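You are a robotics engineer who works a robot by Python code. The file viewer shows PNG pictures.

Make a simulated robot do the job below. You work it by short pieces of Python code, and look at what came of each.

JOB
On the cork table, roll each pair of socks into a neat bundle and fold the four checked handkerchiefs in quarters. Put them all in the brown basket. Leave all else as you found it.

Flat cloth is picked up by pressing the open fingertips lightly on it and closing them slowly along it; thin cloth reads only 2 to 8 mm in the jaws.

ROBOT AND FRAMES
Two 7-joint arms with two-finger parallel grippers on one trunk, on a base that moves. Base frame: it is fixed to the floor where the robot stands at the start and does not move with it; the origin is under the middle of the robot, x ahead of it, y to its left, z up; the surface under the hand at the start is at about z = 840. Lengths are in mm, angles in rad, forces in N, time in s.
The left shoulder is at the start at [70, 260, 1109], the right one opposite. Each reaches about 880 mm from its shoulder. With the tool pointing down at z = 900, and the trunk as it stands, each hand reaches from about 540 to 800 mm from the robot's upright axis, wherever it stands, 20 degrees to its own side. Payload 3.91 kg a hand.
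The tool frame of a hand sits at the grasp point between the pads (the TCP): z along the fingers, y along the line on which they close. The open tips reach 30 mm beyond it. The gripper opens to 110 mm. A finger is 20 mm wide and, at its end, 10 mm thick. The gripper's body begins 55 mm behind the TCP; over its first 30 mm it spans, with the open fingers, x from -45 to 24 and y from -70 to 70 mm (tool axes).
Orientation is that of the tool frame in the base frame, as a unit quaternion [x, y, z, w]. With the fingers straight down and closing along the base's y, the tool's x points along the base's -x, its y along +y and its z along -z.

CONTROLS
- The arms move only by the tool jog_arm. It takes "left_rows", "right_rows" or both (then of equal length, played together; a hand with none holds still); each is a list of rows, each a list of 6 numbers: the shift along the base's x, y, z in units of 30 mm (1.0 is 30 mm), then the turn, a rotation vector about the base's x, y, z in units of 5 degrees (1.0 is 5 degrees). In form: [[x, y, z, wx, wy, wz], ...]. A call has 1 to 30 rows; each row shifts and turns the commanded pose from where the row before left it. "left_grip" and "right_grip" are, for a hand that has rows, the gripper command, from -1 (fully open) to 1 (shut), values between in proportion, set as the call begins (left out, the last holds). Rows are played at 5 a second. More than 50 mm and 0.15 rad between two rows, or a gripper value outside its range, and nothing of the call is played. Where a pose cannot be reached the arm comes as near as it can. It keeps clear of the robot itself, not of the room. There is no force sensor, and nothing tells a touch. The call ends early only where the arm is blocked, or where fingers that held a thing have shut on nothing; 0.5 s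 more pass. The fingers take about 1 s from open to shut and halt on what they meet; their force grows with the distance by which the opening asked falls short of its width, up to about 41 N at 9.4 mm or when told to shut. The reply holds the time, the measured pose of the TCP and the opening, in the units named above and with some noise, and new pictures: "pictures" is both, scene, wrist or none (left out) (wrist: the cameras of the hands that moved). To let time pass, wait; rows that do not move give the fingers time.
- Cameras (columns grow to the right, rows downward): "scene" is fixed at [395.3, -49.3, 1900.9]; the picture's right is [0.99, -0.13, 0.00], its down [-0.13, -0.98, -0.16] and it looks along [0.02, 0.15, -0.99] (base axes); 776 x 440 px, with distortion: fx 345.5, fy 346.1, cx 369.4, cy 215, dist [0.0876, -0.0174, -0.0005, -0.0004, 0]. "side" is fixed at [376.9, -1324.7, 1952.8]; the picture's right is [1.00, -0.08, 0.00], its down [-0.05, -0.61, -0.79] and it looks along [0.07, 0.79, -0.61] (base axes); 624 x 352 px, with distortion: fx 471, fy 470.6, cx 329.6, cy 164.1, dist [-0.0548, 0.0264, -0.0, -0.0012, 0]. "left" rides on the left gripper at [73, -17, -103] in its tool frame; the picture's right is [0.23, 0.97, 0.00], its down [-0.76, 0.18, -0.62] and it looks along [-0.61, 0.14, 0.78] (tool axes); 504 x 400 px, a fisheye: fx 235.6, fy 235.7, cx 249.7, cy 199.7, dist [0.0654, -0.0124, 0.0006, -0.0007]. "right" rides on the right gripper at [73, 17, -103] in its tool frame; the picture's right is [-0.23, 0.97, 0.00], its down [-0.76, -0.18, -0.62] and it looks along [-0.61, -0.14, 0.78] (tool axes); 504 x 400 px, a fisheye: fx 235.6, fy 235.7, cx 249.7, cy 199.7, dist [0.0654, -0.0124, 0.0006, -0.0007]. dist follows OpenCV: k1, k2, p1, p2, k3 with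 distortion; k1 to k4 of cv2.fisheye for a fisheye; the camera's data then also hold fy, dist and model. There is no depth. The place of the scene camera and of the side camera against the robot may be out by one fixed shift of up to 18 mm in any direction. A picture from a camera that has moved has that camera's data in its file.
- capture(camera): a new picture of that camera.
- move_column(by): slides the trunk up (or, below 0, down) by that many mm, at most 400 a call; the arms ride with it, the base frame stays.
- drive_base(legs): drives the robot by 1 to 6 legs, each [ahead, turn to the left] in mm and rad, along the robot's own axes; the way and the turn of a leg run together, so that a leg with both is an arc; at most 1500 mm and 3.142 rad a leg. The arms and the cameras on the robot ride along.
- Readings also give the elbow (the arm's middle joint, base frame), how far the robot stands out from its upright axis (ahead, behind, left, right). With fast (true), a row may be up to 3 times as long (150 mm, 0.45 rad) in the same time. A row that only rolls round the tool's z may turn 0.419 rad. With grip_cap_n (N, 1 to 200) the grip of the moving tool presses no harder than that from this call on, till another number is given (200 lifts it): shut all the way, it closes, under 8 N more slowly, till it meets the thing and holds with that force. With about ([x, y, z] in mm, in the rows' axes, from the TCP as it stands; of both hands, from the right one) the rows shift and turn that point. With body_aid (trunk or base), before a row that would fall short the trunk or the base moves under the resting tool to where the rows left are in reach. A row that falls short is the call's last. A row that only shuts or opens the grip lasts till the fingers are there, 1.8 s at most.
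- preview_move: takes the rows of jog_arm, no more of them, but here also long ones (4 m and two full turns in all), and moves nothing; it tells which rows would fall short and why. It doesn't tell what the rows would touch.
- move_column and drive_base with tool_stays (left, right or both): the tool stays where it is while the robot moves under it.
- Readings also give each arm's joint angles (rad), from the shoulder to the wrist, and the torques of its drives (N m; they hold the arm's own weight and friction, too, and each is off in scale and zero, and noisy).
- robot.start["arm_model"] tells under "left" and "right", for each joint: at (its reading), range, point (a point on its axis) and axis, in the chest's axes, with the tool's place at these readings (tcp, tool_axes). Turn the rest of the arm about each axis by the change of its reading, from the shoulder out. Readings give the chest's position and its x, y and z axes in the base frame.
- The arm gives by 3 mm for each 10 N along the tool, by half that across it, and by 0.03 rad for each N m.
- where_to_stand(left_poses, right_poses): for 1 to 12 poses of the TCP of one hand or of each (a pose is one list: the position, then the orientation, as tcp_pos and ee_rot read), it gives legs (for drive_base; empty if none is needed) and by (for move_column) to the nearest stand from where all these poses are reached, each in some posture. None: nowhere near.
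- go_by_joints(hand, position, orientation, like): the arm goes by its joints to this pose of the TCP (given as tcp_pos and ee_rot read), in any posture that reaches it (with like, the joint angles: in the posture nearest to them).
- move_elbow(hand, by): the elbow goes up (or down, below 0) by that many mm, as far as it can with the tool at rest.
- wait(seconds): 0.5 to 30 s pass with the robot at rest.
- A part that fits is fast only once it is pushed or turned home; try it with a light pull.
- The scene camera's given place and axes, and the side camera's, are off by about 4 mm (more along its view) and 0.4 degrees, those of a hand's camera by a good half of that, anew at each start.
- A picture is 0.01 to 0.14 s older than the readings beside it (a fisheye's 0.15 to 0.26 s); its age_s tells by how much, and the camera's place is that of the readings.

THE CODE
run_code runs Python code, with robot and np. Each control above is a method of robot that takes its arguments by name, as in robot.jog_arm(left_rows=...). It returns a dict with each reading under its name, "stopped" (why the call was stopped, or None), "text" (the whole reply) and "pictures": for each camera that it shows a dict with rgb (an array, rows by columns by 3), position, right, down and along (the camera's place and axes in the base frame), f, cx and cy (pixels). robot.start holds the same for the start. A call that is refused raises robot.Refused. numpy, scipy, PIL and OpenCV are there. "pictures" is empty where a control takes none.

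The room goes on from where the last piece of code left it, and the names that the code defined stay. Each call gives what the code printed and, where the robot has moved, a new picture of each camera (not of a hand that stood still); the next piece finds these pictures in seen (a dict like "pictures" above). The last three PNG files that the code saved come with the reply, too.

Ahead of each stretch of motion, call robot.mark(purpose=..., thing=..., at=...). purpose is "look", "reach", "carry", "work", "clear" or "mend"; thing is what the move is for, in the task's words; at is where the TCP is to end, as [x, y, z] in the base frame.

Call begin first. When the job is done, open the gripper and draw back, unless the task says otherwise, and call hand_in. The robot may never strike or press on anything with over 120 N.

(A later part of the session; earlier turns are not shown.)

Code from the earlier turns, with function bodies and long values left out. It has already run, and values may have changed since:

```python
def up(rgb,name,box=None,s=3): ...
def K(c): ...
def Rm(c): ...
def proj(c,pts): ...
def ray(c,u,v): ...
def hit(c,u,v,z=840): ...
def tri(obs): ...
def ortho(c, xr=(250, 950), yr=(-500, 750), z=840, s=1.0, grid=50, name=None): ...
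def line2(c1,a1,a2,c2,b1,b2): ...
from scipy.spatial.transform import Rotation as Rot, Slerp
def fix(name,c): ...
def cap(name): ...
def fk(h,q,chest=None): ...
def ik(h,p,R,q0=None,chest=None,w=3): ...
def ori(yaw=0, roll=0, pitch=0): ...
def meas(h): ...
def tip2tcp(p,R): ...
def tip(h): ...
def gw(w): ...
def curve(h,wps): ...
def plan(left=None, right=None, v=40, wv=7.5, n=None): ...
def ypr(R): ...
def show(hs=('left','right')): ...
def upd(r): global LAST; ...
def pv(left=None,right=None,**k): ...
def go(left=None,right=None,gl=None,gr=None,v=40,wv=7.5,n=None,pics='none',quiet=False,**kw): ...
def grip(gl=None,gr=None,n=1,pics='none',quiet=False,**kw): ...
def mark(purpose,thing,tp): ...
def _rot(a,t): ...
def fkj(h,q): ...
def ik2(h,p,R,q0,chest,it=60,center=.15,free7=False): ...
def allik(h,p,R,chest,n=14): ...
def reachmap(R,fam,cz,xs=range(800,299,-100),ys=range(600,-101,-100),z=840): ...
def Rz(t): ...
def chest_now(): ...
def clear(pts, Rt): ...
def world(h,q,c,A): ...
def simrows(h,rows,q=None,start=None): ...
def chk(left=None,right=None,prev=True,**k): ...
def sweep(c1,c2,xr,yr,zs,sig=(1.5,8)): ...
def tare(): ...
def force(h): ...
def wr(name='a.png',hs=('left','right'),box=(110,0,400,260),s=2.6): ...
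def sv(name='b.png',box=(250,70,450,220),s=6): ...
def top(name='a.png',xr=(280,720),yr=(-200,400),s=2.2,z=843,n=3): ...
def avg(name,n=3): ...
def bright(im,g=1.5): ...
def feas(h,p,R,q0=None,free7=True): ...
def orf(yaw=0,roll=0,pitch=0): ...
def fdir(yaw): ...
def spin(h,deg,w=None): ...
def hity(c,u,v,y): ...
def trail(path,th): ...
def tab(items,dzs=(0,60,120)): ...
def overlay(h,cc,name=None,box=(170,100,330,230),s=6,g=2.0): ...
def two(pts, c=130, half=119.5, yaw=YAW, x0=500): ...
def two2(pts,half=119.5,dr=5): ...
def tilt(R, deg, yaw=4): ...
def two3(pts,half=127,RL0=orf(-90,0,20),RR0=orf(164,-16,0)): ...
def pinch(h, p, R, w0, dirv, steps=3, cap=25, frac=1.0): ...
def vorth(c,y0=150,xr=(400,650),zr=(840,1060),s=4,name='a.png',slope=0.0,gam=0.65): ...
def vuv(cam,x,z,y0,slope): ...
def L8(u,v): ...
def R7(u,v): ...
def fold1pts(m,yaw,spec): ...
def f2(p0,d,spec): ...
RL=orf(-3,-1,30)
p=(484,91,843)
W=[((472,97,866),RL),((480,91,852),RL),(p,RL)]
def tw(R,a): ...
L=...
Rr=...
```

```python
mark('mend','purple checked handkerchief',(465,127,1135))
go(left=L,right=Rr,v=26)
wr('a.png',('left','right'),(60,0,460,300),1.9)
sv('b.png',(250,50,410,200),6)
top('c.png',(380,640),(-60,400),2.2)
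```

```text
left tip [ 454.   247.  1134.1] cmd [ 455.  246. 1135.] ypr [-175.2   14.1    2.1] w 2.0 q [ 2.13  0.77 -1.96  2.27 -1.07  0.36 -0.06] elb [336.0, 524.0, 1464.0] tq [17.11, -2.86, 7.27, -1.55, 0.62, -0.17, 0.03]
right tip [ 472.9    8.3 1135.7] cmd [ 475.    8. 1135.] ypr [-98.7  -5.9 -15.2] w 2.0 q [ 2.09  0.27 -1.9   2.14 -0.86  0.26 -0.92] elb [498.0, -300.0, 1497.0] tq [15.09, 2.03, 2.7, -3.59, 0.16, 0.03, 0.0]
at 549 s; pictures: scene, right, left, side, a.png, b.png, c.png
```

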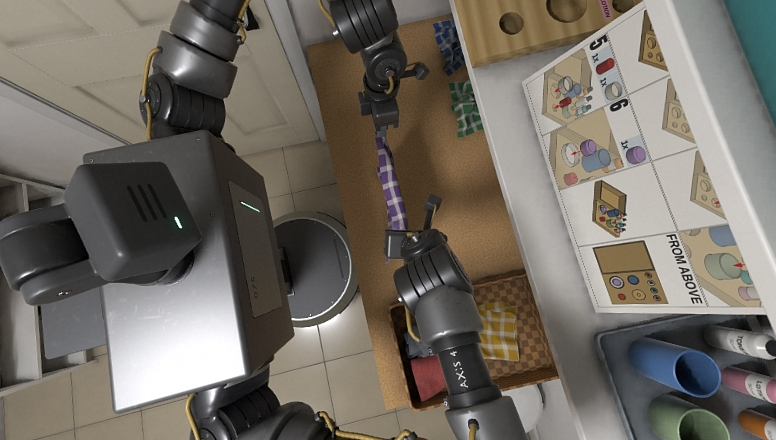

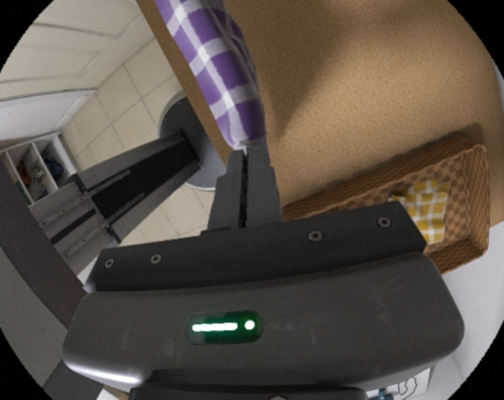

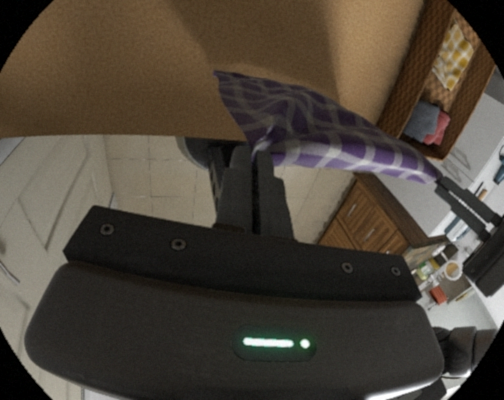

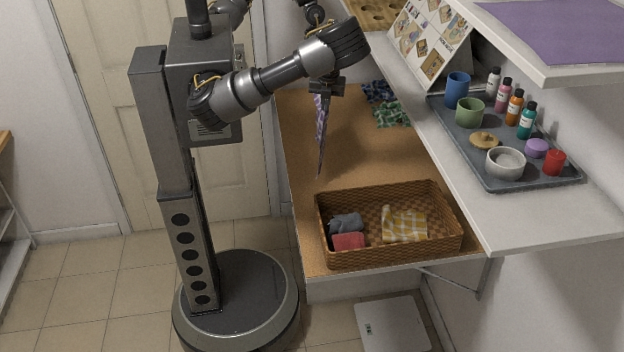

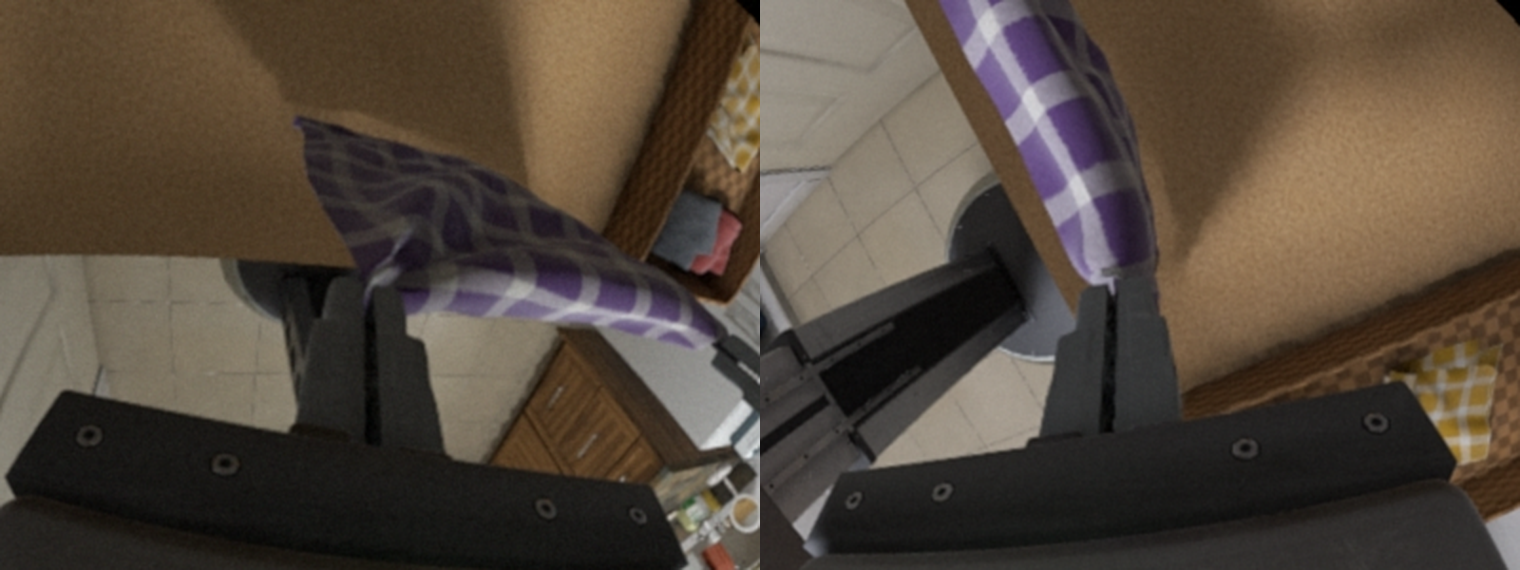

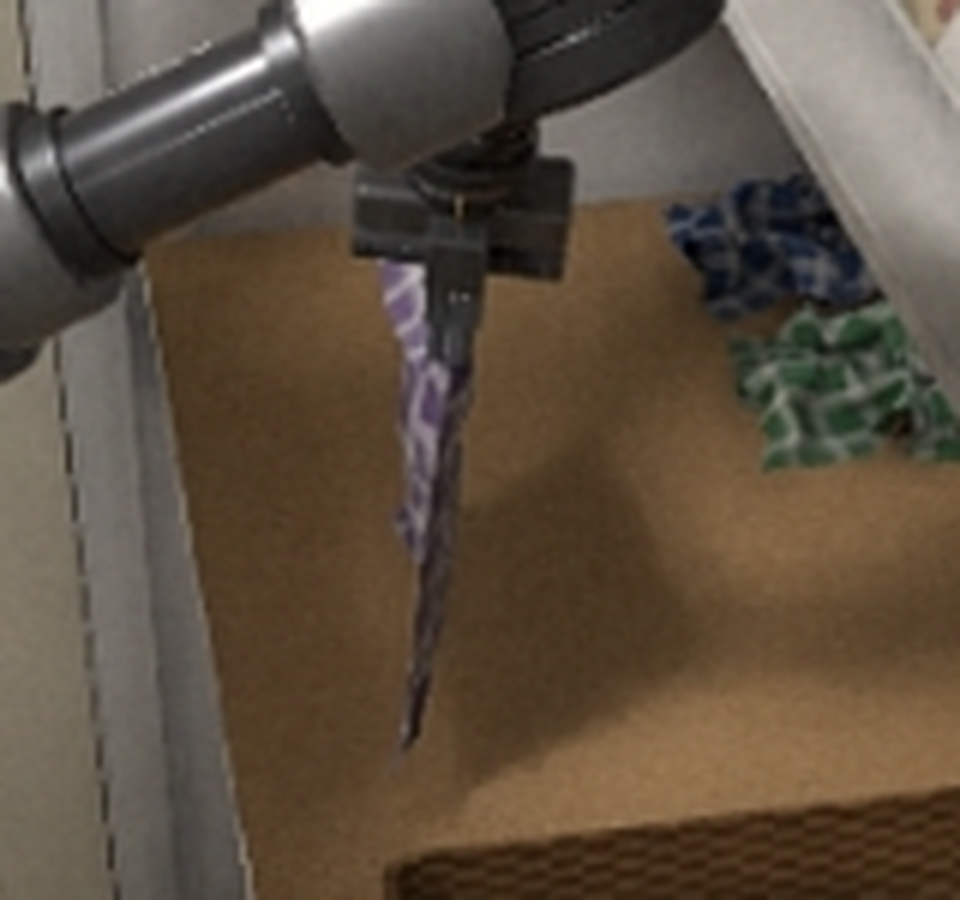

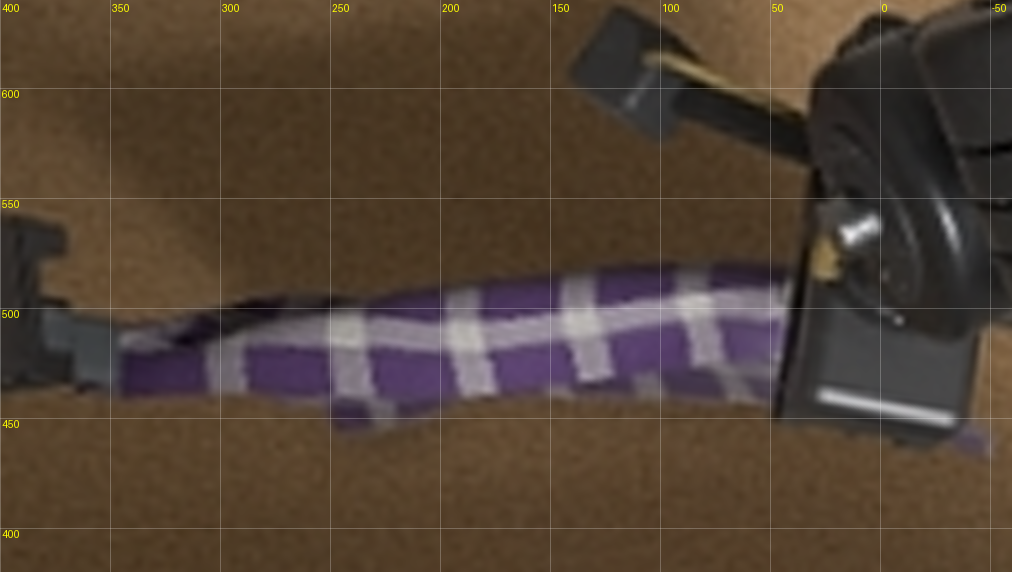

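```python
def twR(Rr,a=75): return [(p,tw(R,a)) for p,R in Rr]
L,Rr=two2([(468,136,1122,4.8,-2,14),(503,142,1098,4.8,4,14),(548,146,1062,4.8,13,12)],half=121,dr=2);Rr=twR(Rr)
if chk(left=L,right=Rr,v=18):
    mark('work','purple checked handkerchief',(500,135,850))
    go(left=L,right=Rr,v=18)
    top('a.png',(380,660),(-80,330),2.6)
    wr('b.png',('left','right'),(60,0,460,300),1.9)
    sv('c.png',(270,70,400,190),7)
```

```text
sim left 8 rows err 0 margin 0.25 shelf 30 wall 87 q [ 1.95  0.74 -2.04  2.15 -0.99 -0.06 -0.2 ] elb [ 365.  520. 1416.]
 sim right 8 rows err 0 margin 0.39 shelf 68 wall 612 q [ 1.96  0.16 -2.03  2.   -0.89 -0.09 -1.02] elb [ 521. -256. 1450.]
left tip [ 537.3  266.9 1061.5] cmd [ 537.9  266.6 1062. ] ypr [-175.1   12.   -13.2] w 2.0 q [ 1.95  0.74 -2.05  2.16 -0.99 -0.07 -0.19] elb [365.1, 520.0, 1416.0] tq [19.7, -1.95, 7.75, -0.49, 0.4, -0.39, 0.04]
right tip [ 556.2   24.4 1062.6] cmd [ 558.1   25.4 1062. ] ypr [-102.5    8.4  -16.9] w 2.0 q [ 1.97  0.16 -2.04  2.   -0.88 -0.08 -1.02] elb [520.0, -256.0, 1453.0] tq [16.47, 2.14, 2.71, -3.13, 0.06, 0.0, -0.01]
at 552 s; pictures: scene, right, left, side, a.png, b.png, c.png
```

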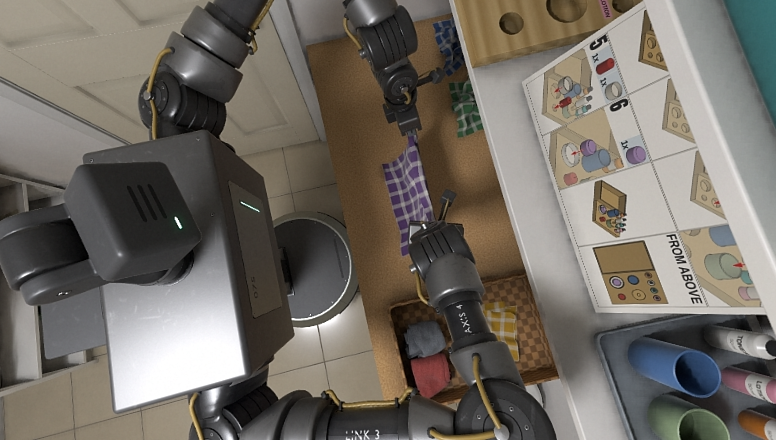

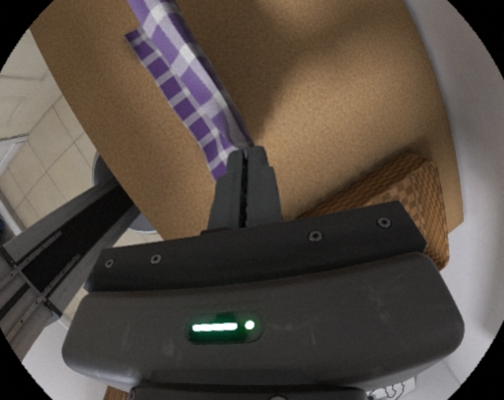

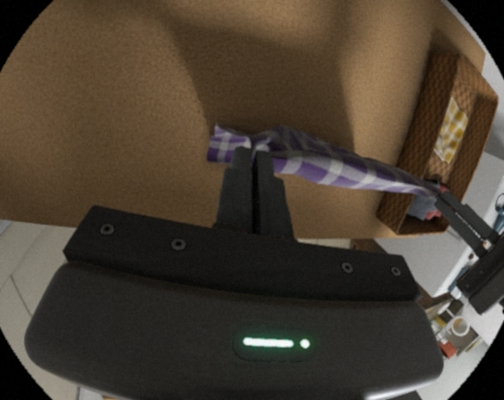

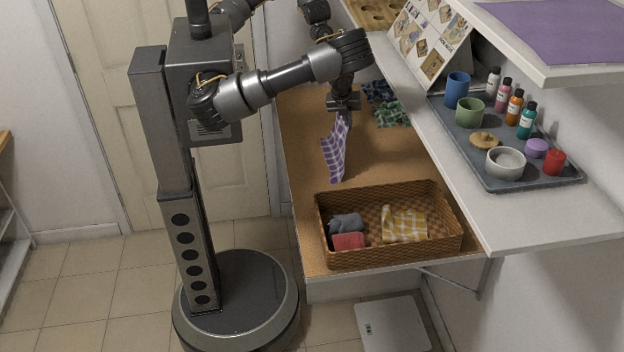

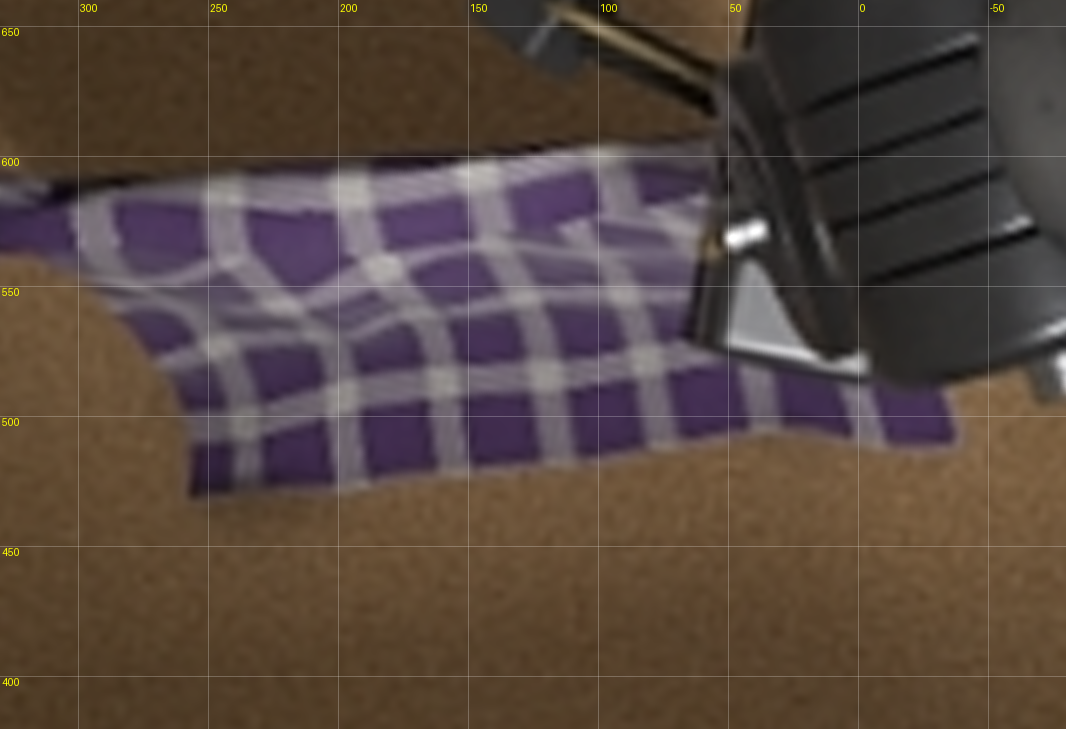

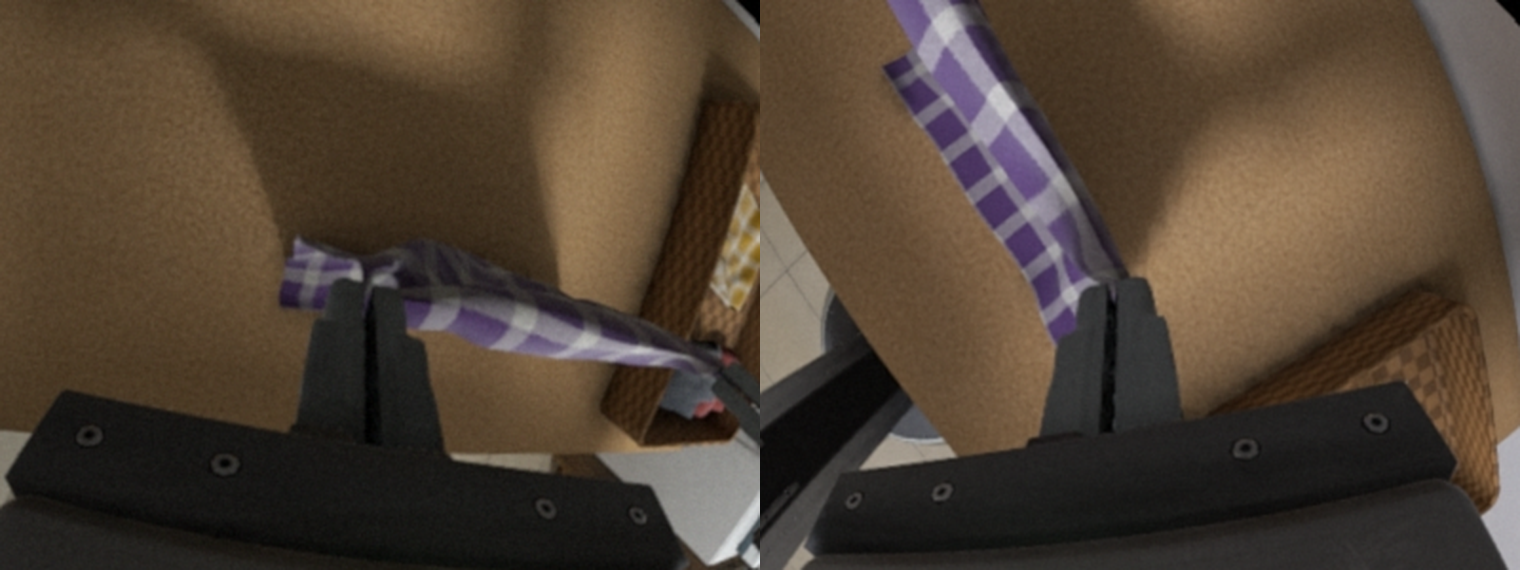

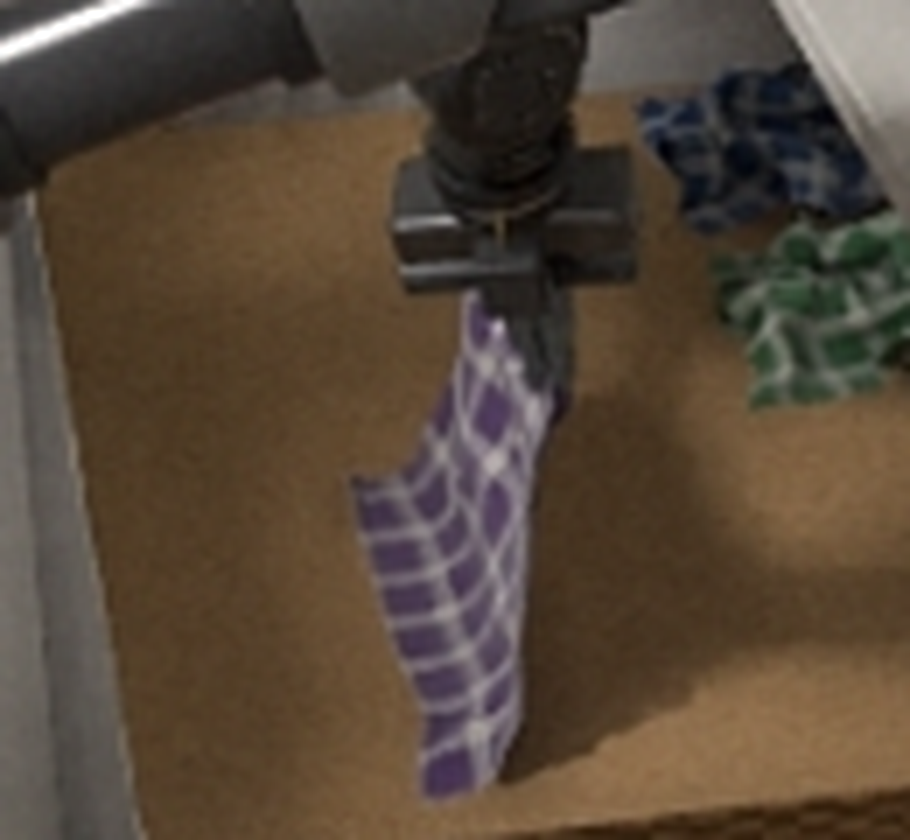

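```python
spec=[(112,17,1010,5.5,21,10),(152,11,964,None,26,9),(135,9,935,None,26,8),(80,9,900,None,26,7),(33,9,868,None,26,7)]
pts=fold1pts((482,112),6,spec)
L,Rr=two2(pts,half=121)
Rr=[(p,tw(orf(6,ro,pi),78)) for (p,_),ro,pi in zip(Rr,(14,14,14,14,14),(17,20,17,11,6))]
if chk(left=L,right=Rr,v=20):
    go(left=L,right=Rr,v=20)
    top('a.png',(420,700),(-80,330),2.6)
    cl=avg('left',3);cr=avg('right',3)
    ortho(cl,(420,680),(120,330),841,4,name='b.png');ortho(cr,(420,680),(-70,140),841,4,name='c.png')
```

```text
sim left 16 rows err 0 margin 0.37 shelf 33 wall 104 q [ 1.39  0.63 -2.12  2.13 -0.78 -0.88 -0.3 ] elb [ 400.  489. 1246.]
 sim right 16 rows err 0 margin 0.42 shelf 32 wall 613 q [ 1.5   0.19 -2.12  1.81 -0.78 -0.29 -1.4 ] elb [ 542. -267. 1277.]
left tip [500.6 246.2 867.3] cmd [501.2 244.7 868. ] ypr [-174.1    7.3  -26.1] w 2.0 q [ 1.4   0.63 -2.15  2.14 -0.75 -0.88 -0.31] elb [401.0, 490.0, 1249.0] tq [18.93, 0.9, 6.31, 2.87, 0.47, -0.45, 0.03]
right tip [524.7   3.4 869.1] cmd [526.5   4.1 868. ] ypr [-96.8   2.7 -15. ] w 2.0 q [ 1.54  0.17 -2.18  1.82 -0.73 -0.28 -1.37] elb [543.0, -261.0, 1288.0] tq [16.78, 1.61, 2.75, 0.19, 0.13, 0.12, -0.01]
at 556 s; pictures: scene, right, left, side, a.png, b.png, c.png
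```

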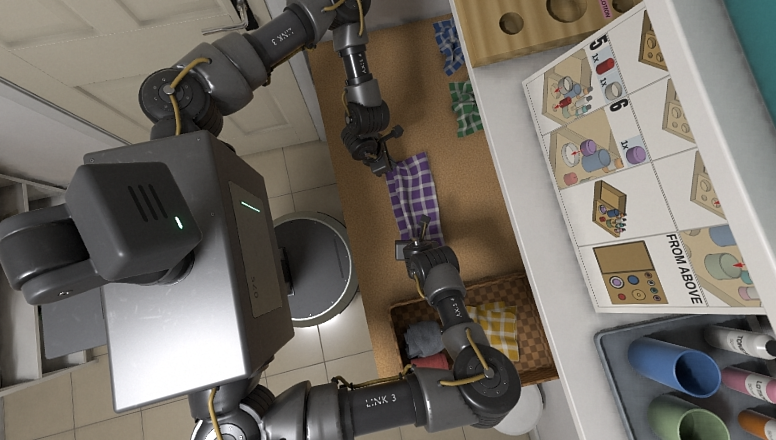

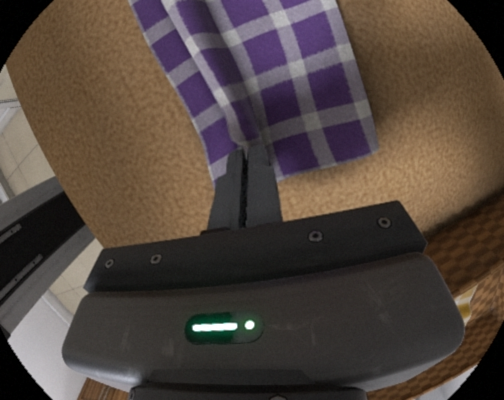

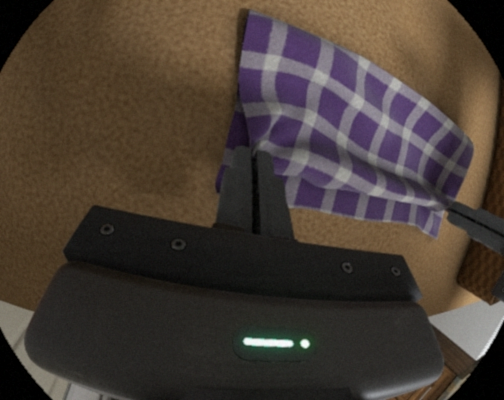

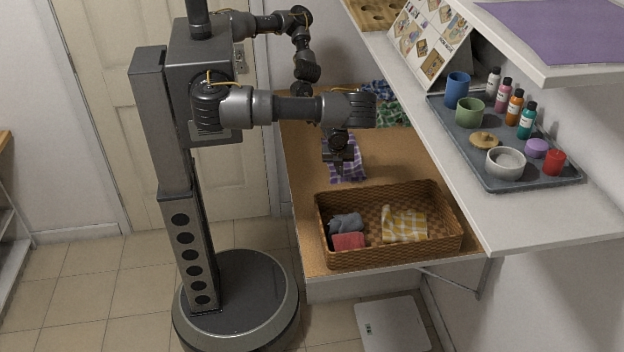

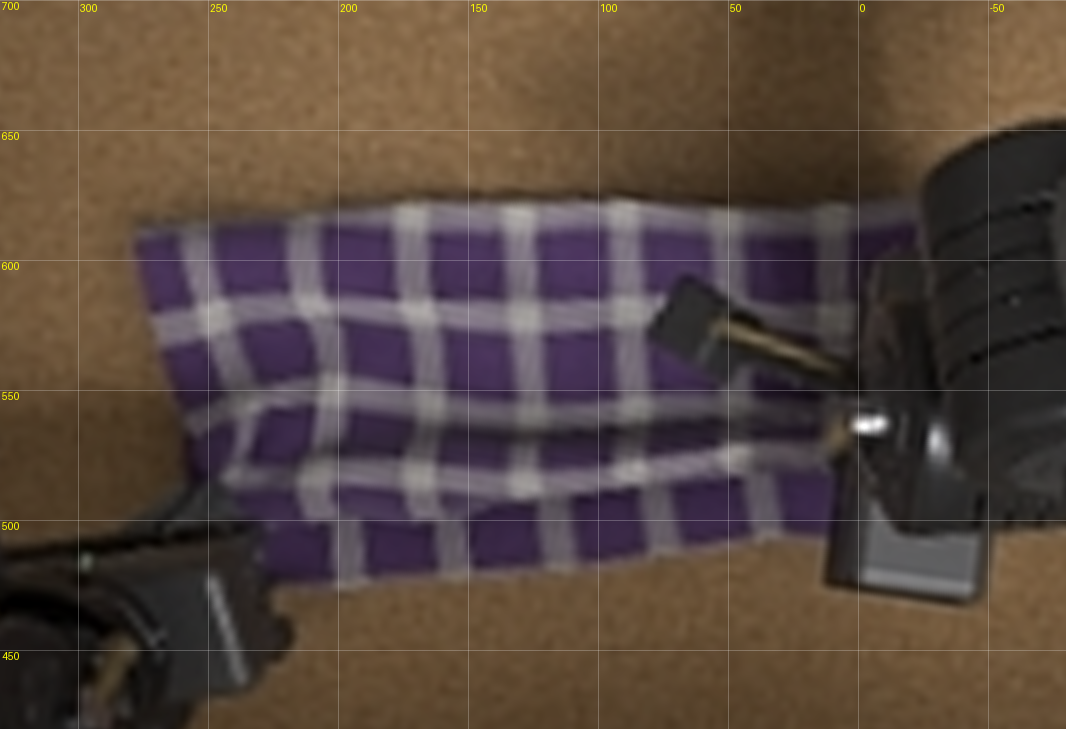

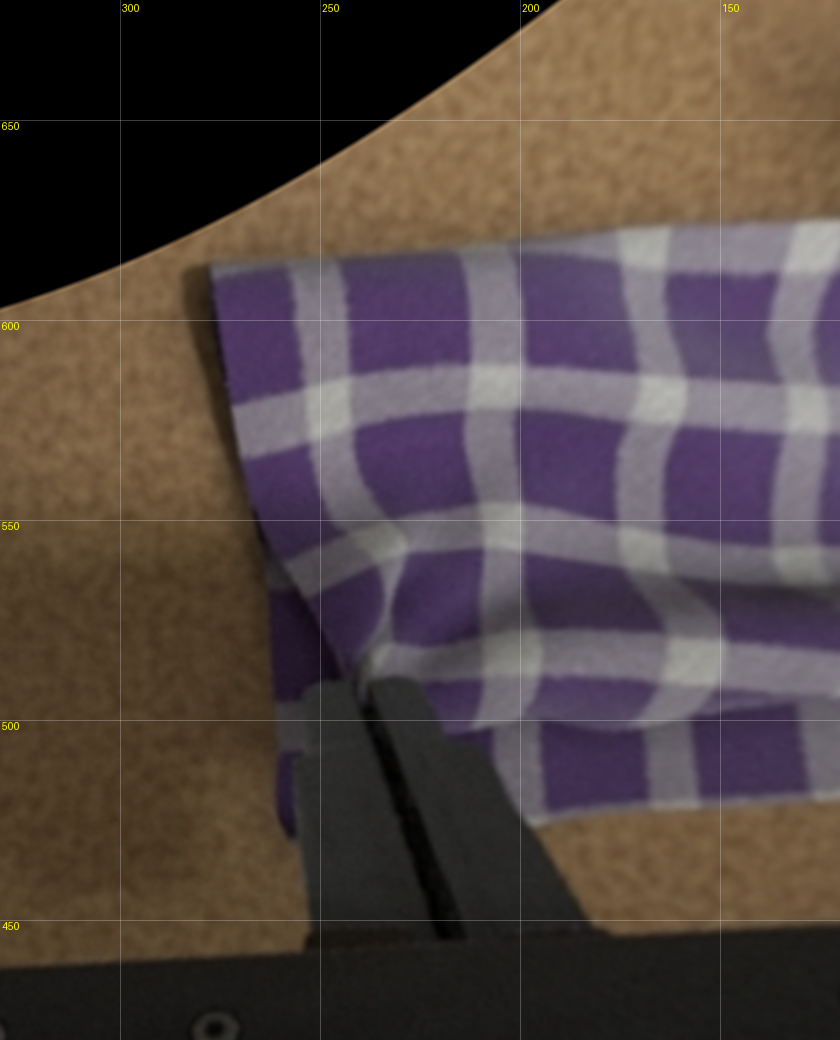

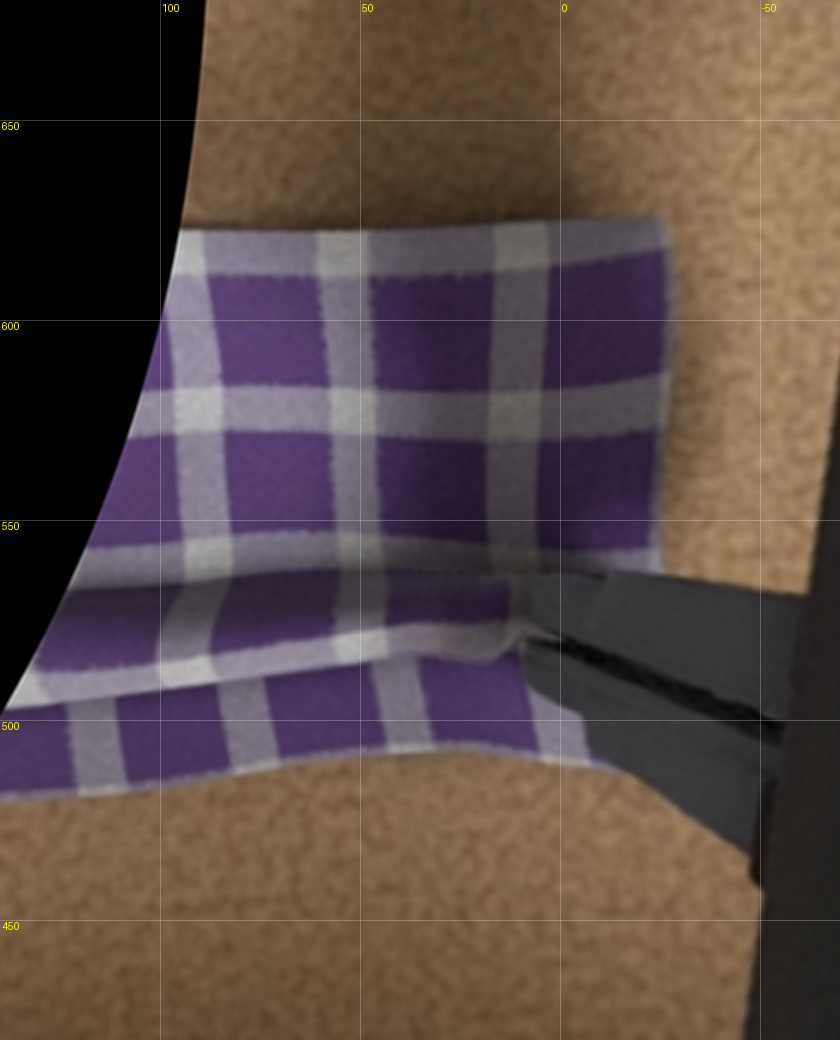

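```python
RL=orf(6,-7,26);RT=tw(orf(6,12,4),80)
L=[((479,241,875),RL),((484,241,860),RL),((491,241,850),RL)]
Rr=[((501,0,875),RT),((507,0,860),RT),((514,0,851),RT)]
if chk(left=L,right=Rr,v=10):
    go(left=L,right=Rr,v=10)
    top('a.png',(420,700),(-80,330),2.6)
    cl=avg('left',3);cr=avg('right',3)
    ortho(cl,(420,680),(120,330),841,4,name='b.png');ortho(cr,(420,680),(-70,140),841,4,name='c.png')
```

```text
sim left 7 rows err 0 margin 0.30 shelf 133 wall 132 q [ 1.32  0.64 -2.1   2.12 -0.76 -0.92 -0.35] elb [ 393.  490. 1224.]
 sim right 7 rows err 0 margin 0.40 shelf 54 wall 626 q [ 1.48  0.16 -2.14  1.78 -0.8  -0.28 -1.42] elb [ 541. -258. 1266.]
left tip [490.6 241.8 849. ] cmd [491. 241. 850.] ypr [-174.     7.3  -26.1] w 2.0 q [ 1.34  0.63 -2.15  2.12 -0.7  -0.92 -0.36] elb [396.0, 489.0, 1230.0] tq [18.14, 1.94, 5.84, 4.08, 0.56, -0.4, -0.01]
right tip [ 5.116e+02 -6.000e-01  8.523e+02] cmd [514.   0. 851.] ypr [-94.4   1.7 -12.8] w 2.0 q [ 1.51  0.15 -2.19  1.8  -0.75 -0.27 -1.4 ] elb [542.0, -253.0, 1276.0] tq [16.85, 0.68, 2.72, 0.19, -0.01, 0.08, 0.03]
at 558 s; pictures: scene, right, left, side, a.png, b.png, c.png
```

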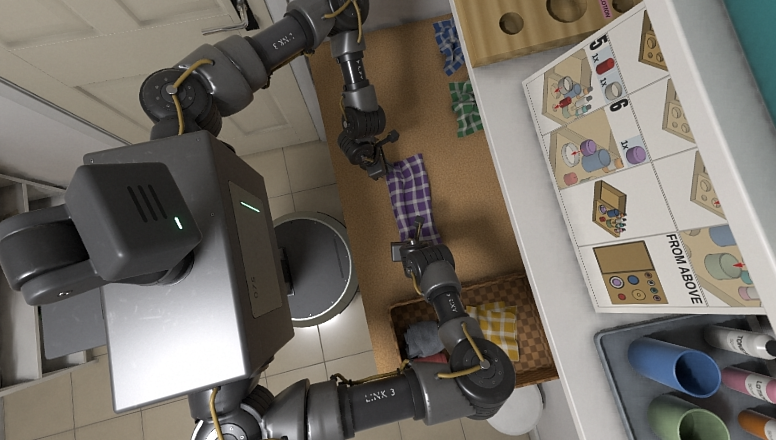

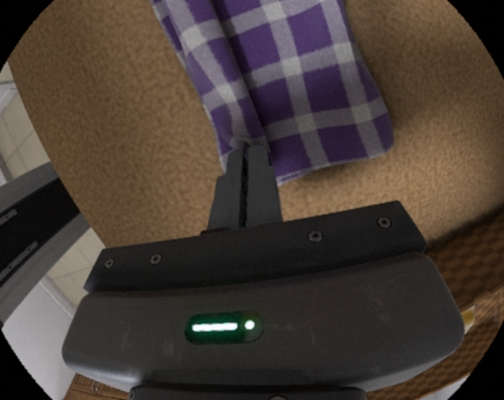

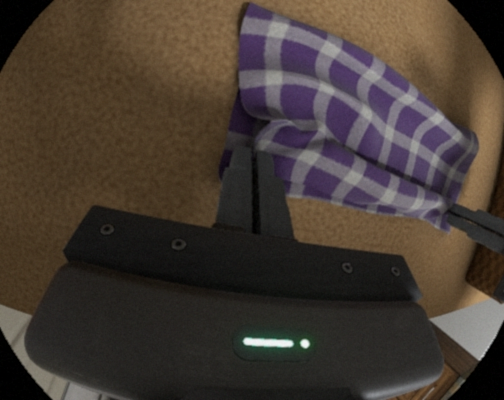

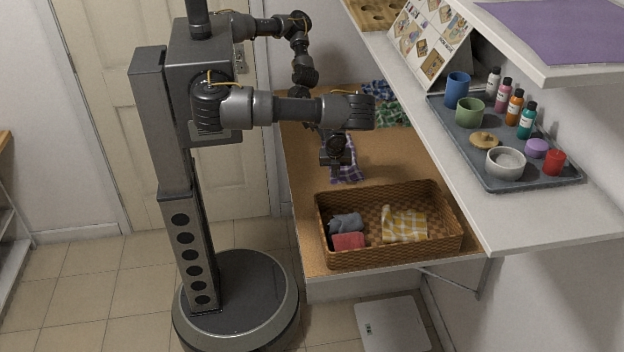

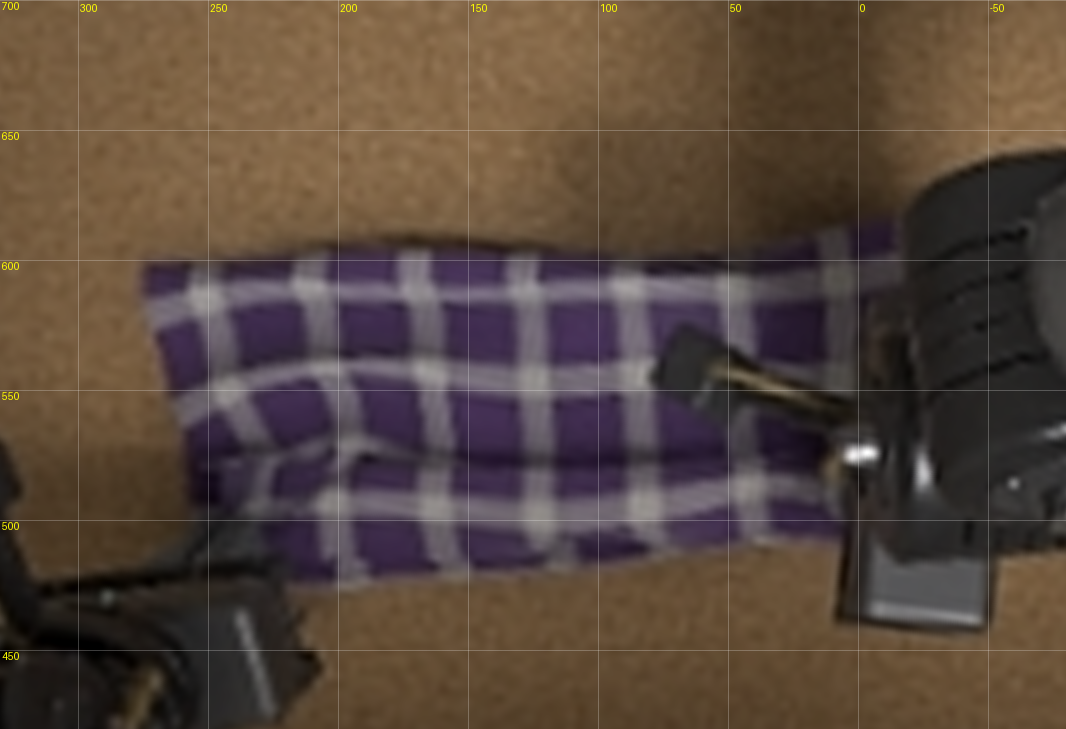

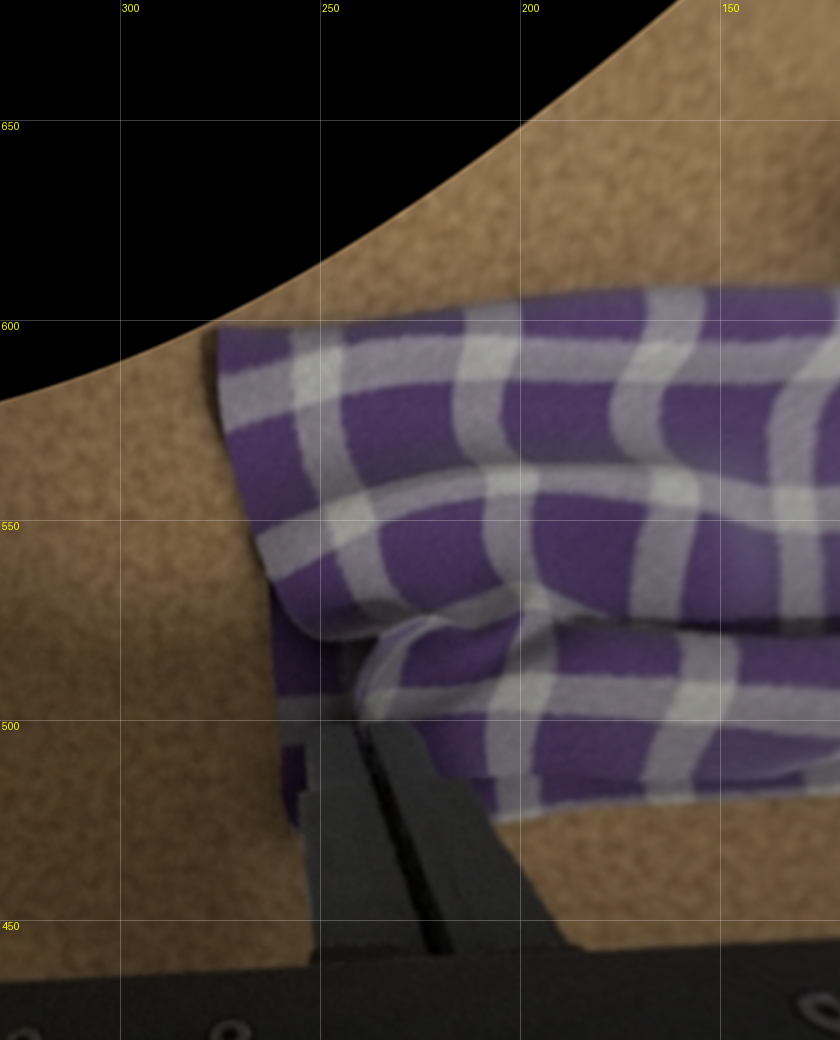

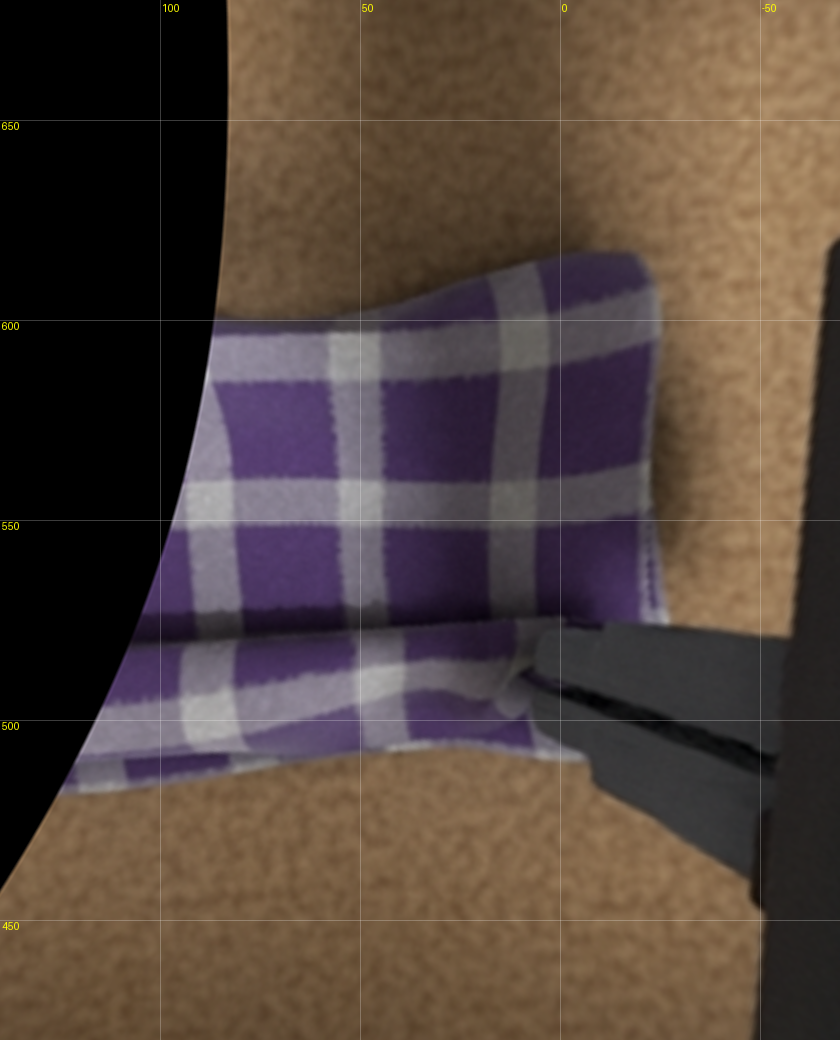

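```python
spec=[(36,6,885,None,26,7),(100,6,940,None,26,8),(156,6,960,None,26,9),(138,6,932,None,26,8),(82,6,900,None,26,7),(26,6,869,None,20,7)]
pts=fold1pts((482,112),6,spec)
L,Rr=two2(pts,half=121)
Rr=[(p,tw(orf(6,ro,pi),80)) for (p,_),ro,pi in zip(Rr,(13,14,14,14,14,13),(7,14,20,17,10,2))]
if chk(left=L,right=Rr,v=20):
    mark('mend','purple checked handkerchief',(508,120,869))
    go(left=L,right=Rr,v=20)
    top('a.png',(420,700),(-80,330),2.6)
    cl=avg('left',3);cr=avg('right',3)
    ortho(cl,(420,680),(120,330),841,4,name='b.png');ortho(cr,(420,680),(-70,140),841,4,name='c.png')
```

```text
sim left 19 rows err 0 margin 0.35 shelf 54 wall 133 q [ 1.39  0.63 -2.05  2.11 -0.9  -0.74 -0.25] elb [ 402.  488. 1248.]
 sim right 19 rows err 0 margin 0.39 shelf 27 wall 628 q [ 1.48  0.2  -2.06  1.78 -0.86 -0.22 -1.46] elb [ 541. -272. 1269.]
left tip [494.4 242.1 868. ] cmd [494.6 241.  869. ] ypr [-174.1    7.1  -20.1] w 2.0 q [ 1.44  0.61 -2.13  2.11 -0.83 -0.73 -0.25] elb [407.0, 484.0, 1260.0] tq [19.02, 1.59, 6.84, 2.54, 0.46, -0.43, -0.01]
right tip [ 5.174e+02 -5.000e-01  8.699e+02] cmd [5.199e+02 3.000e-01 8.690e+02] ypr [-94.   -0.4 -13.1] w 2.0 q [ 1.54  0.17 -2.17  1.8  -0.75 -0.19 -1.42] elb [543.0, -259.0, 1291.0] tq [17.37, 0.93, 2.85, 0.2, 0.06, 0.18, 0.03]
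at 562 s; pictures: scene, right, left, side, a.png, b.png, c.png
```

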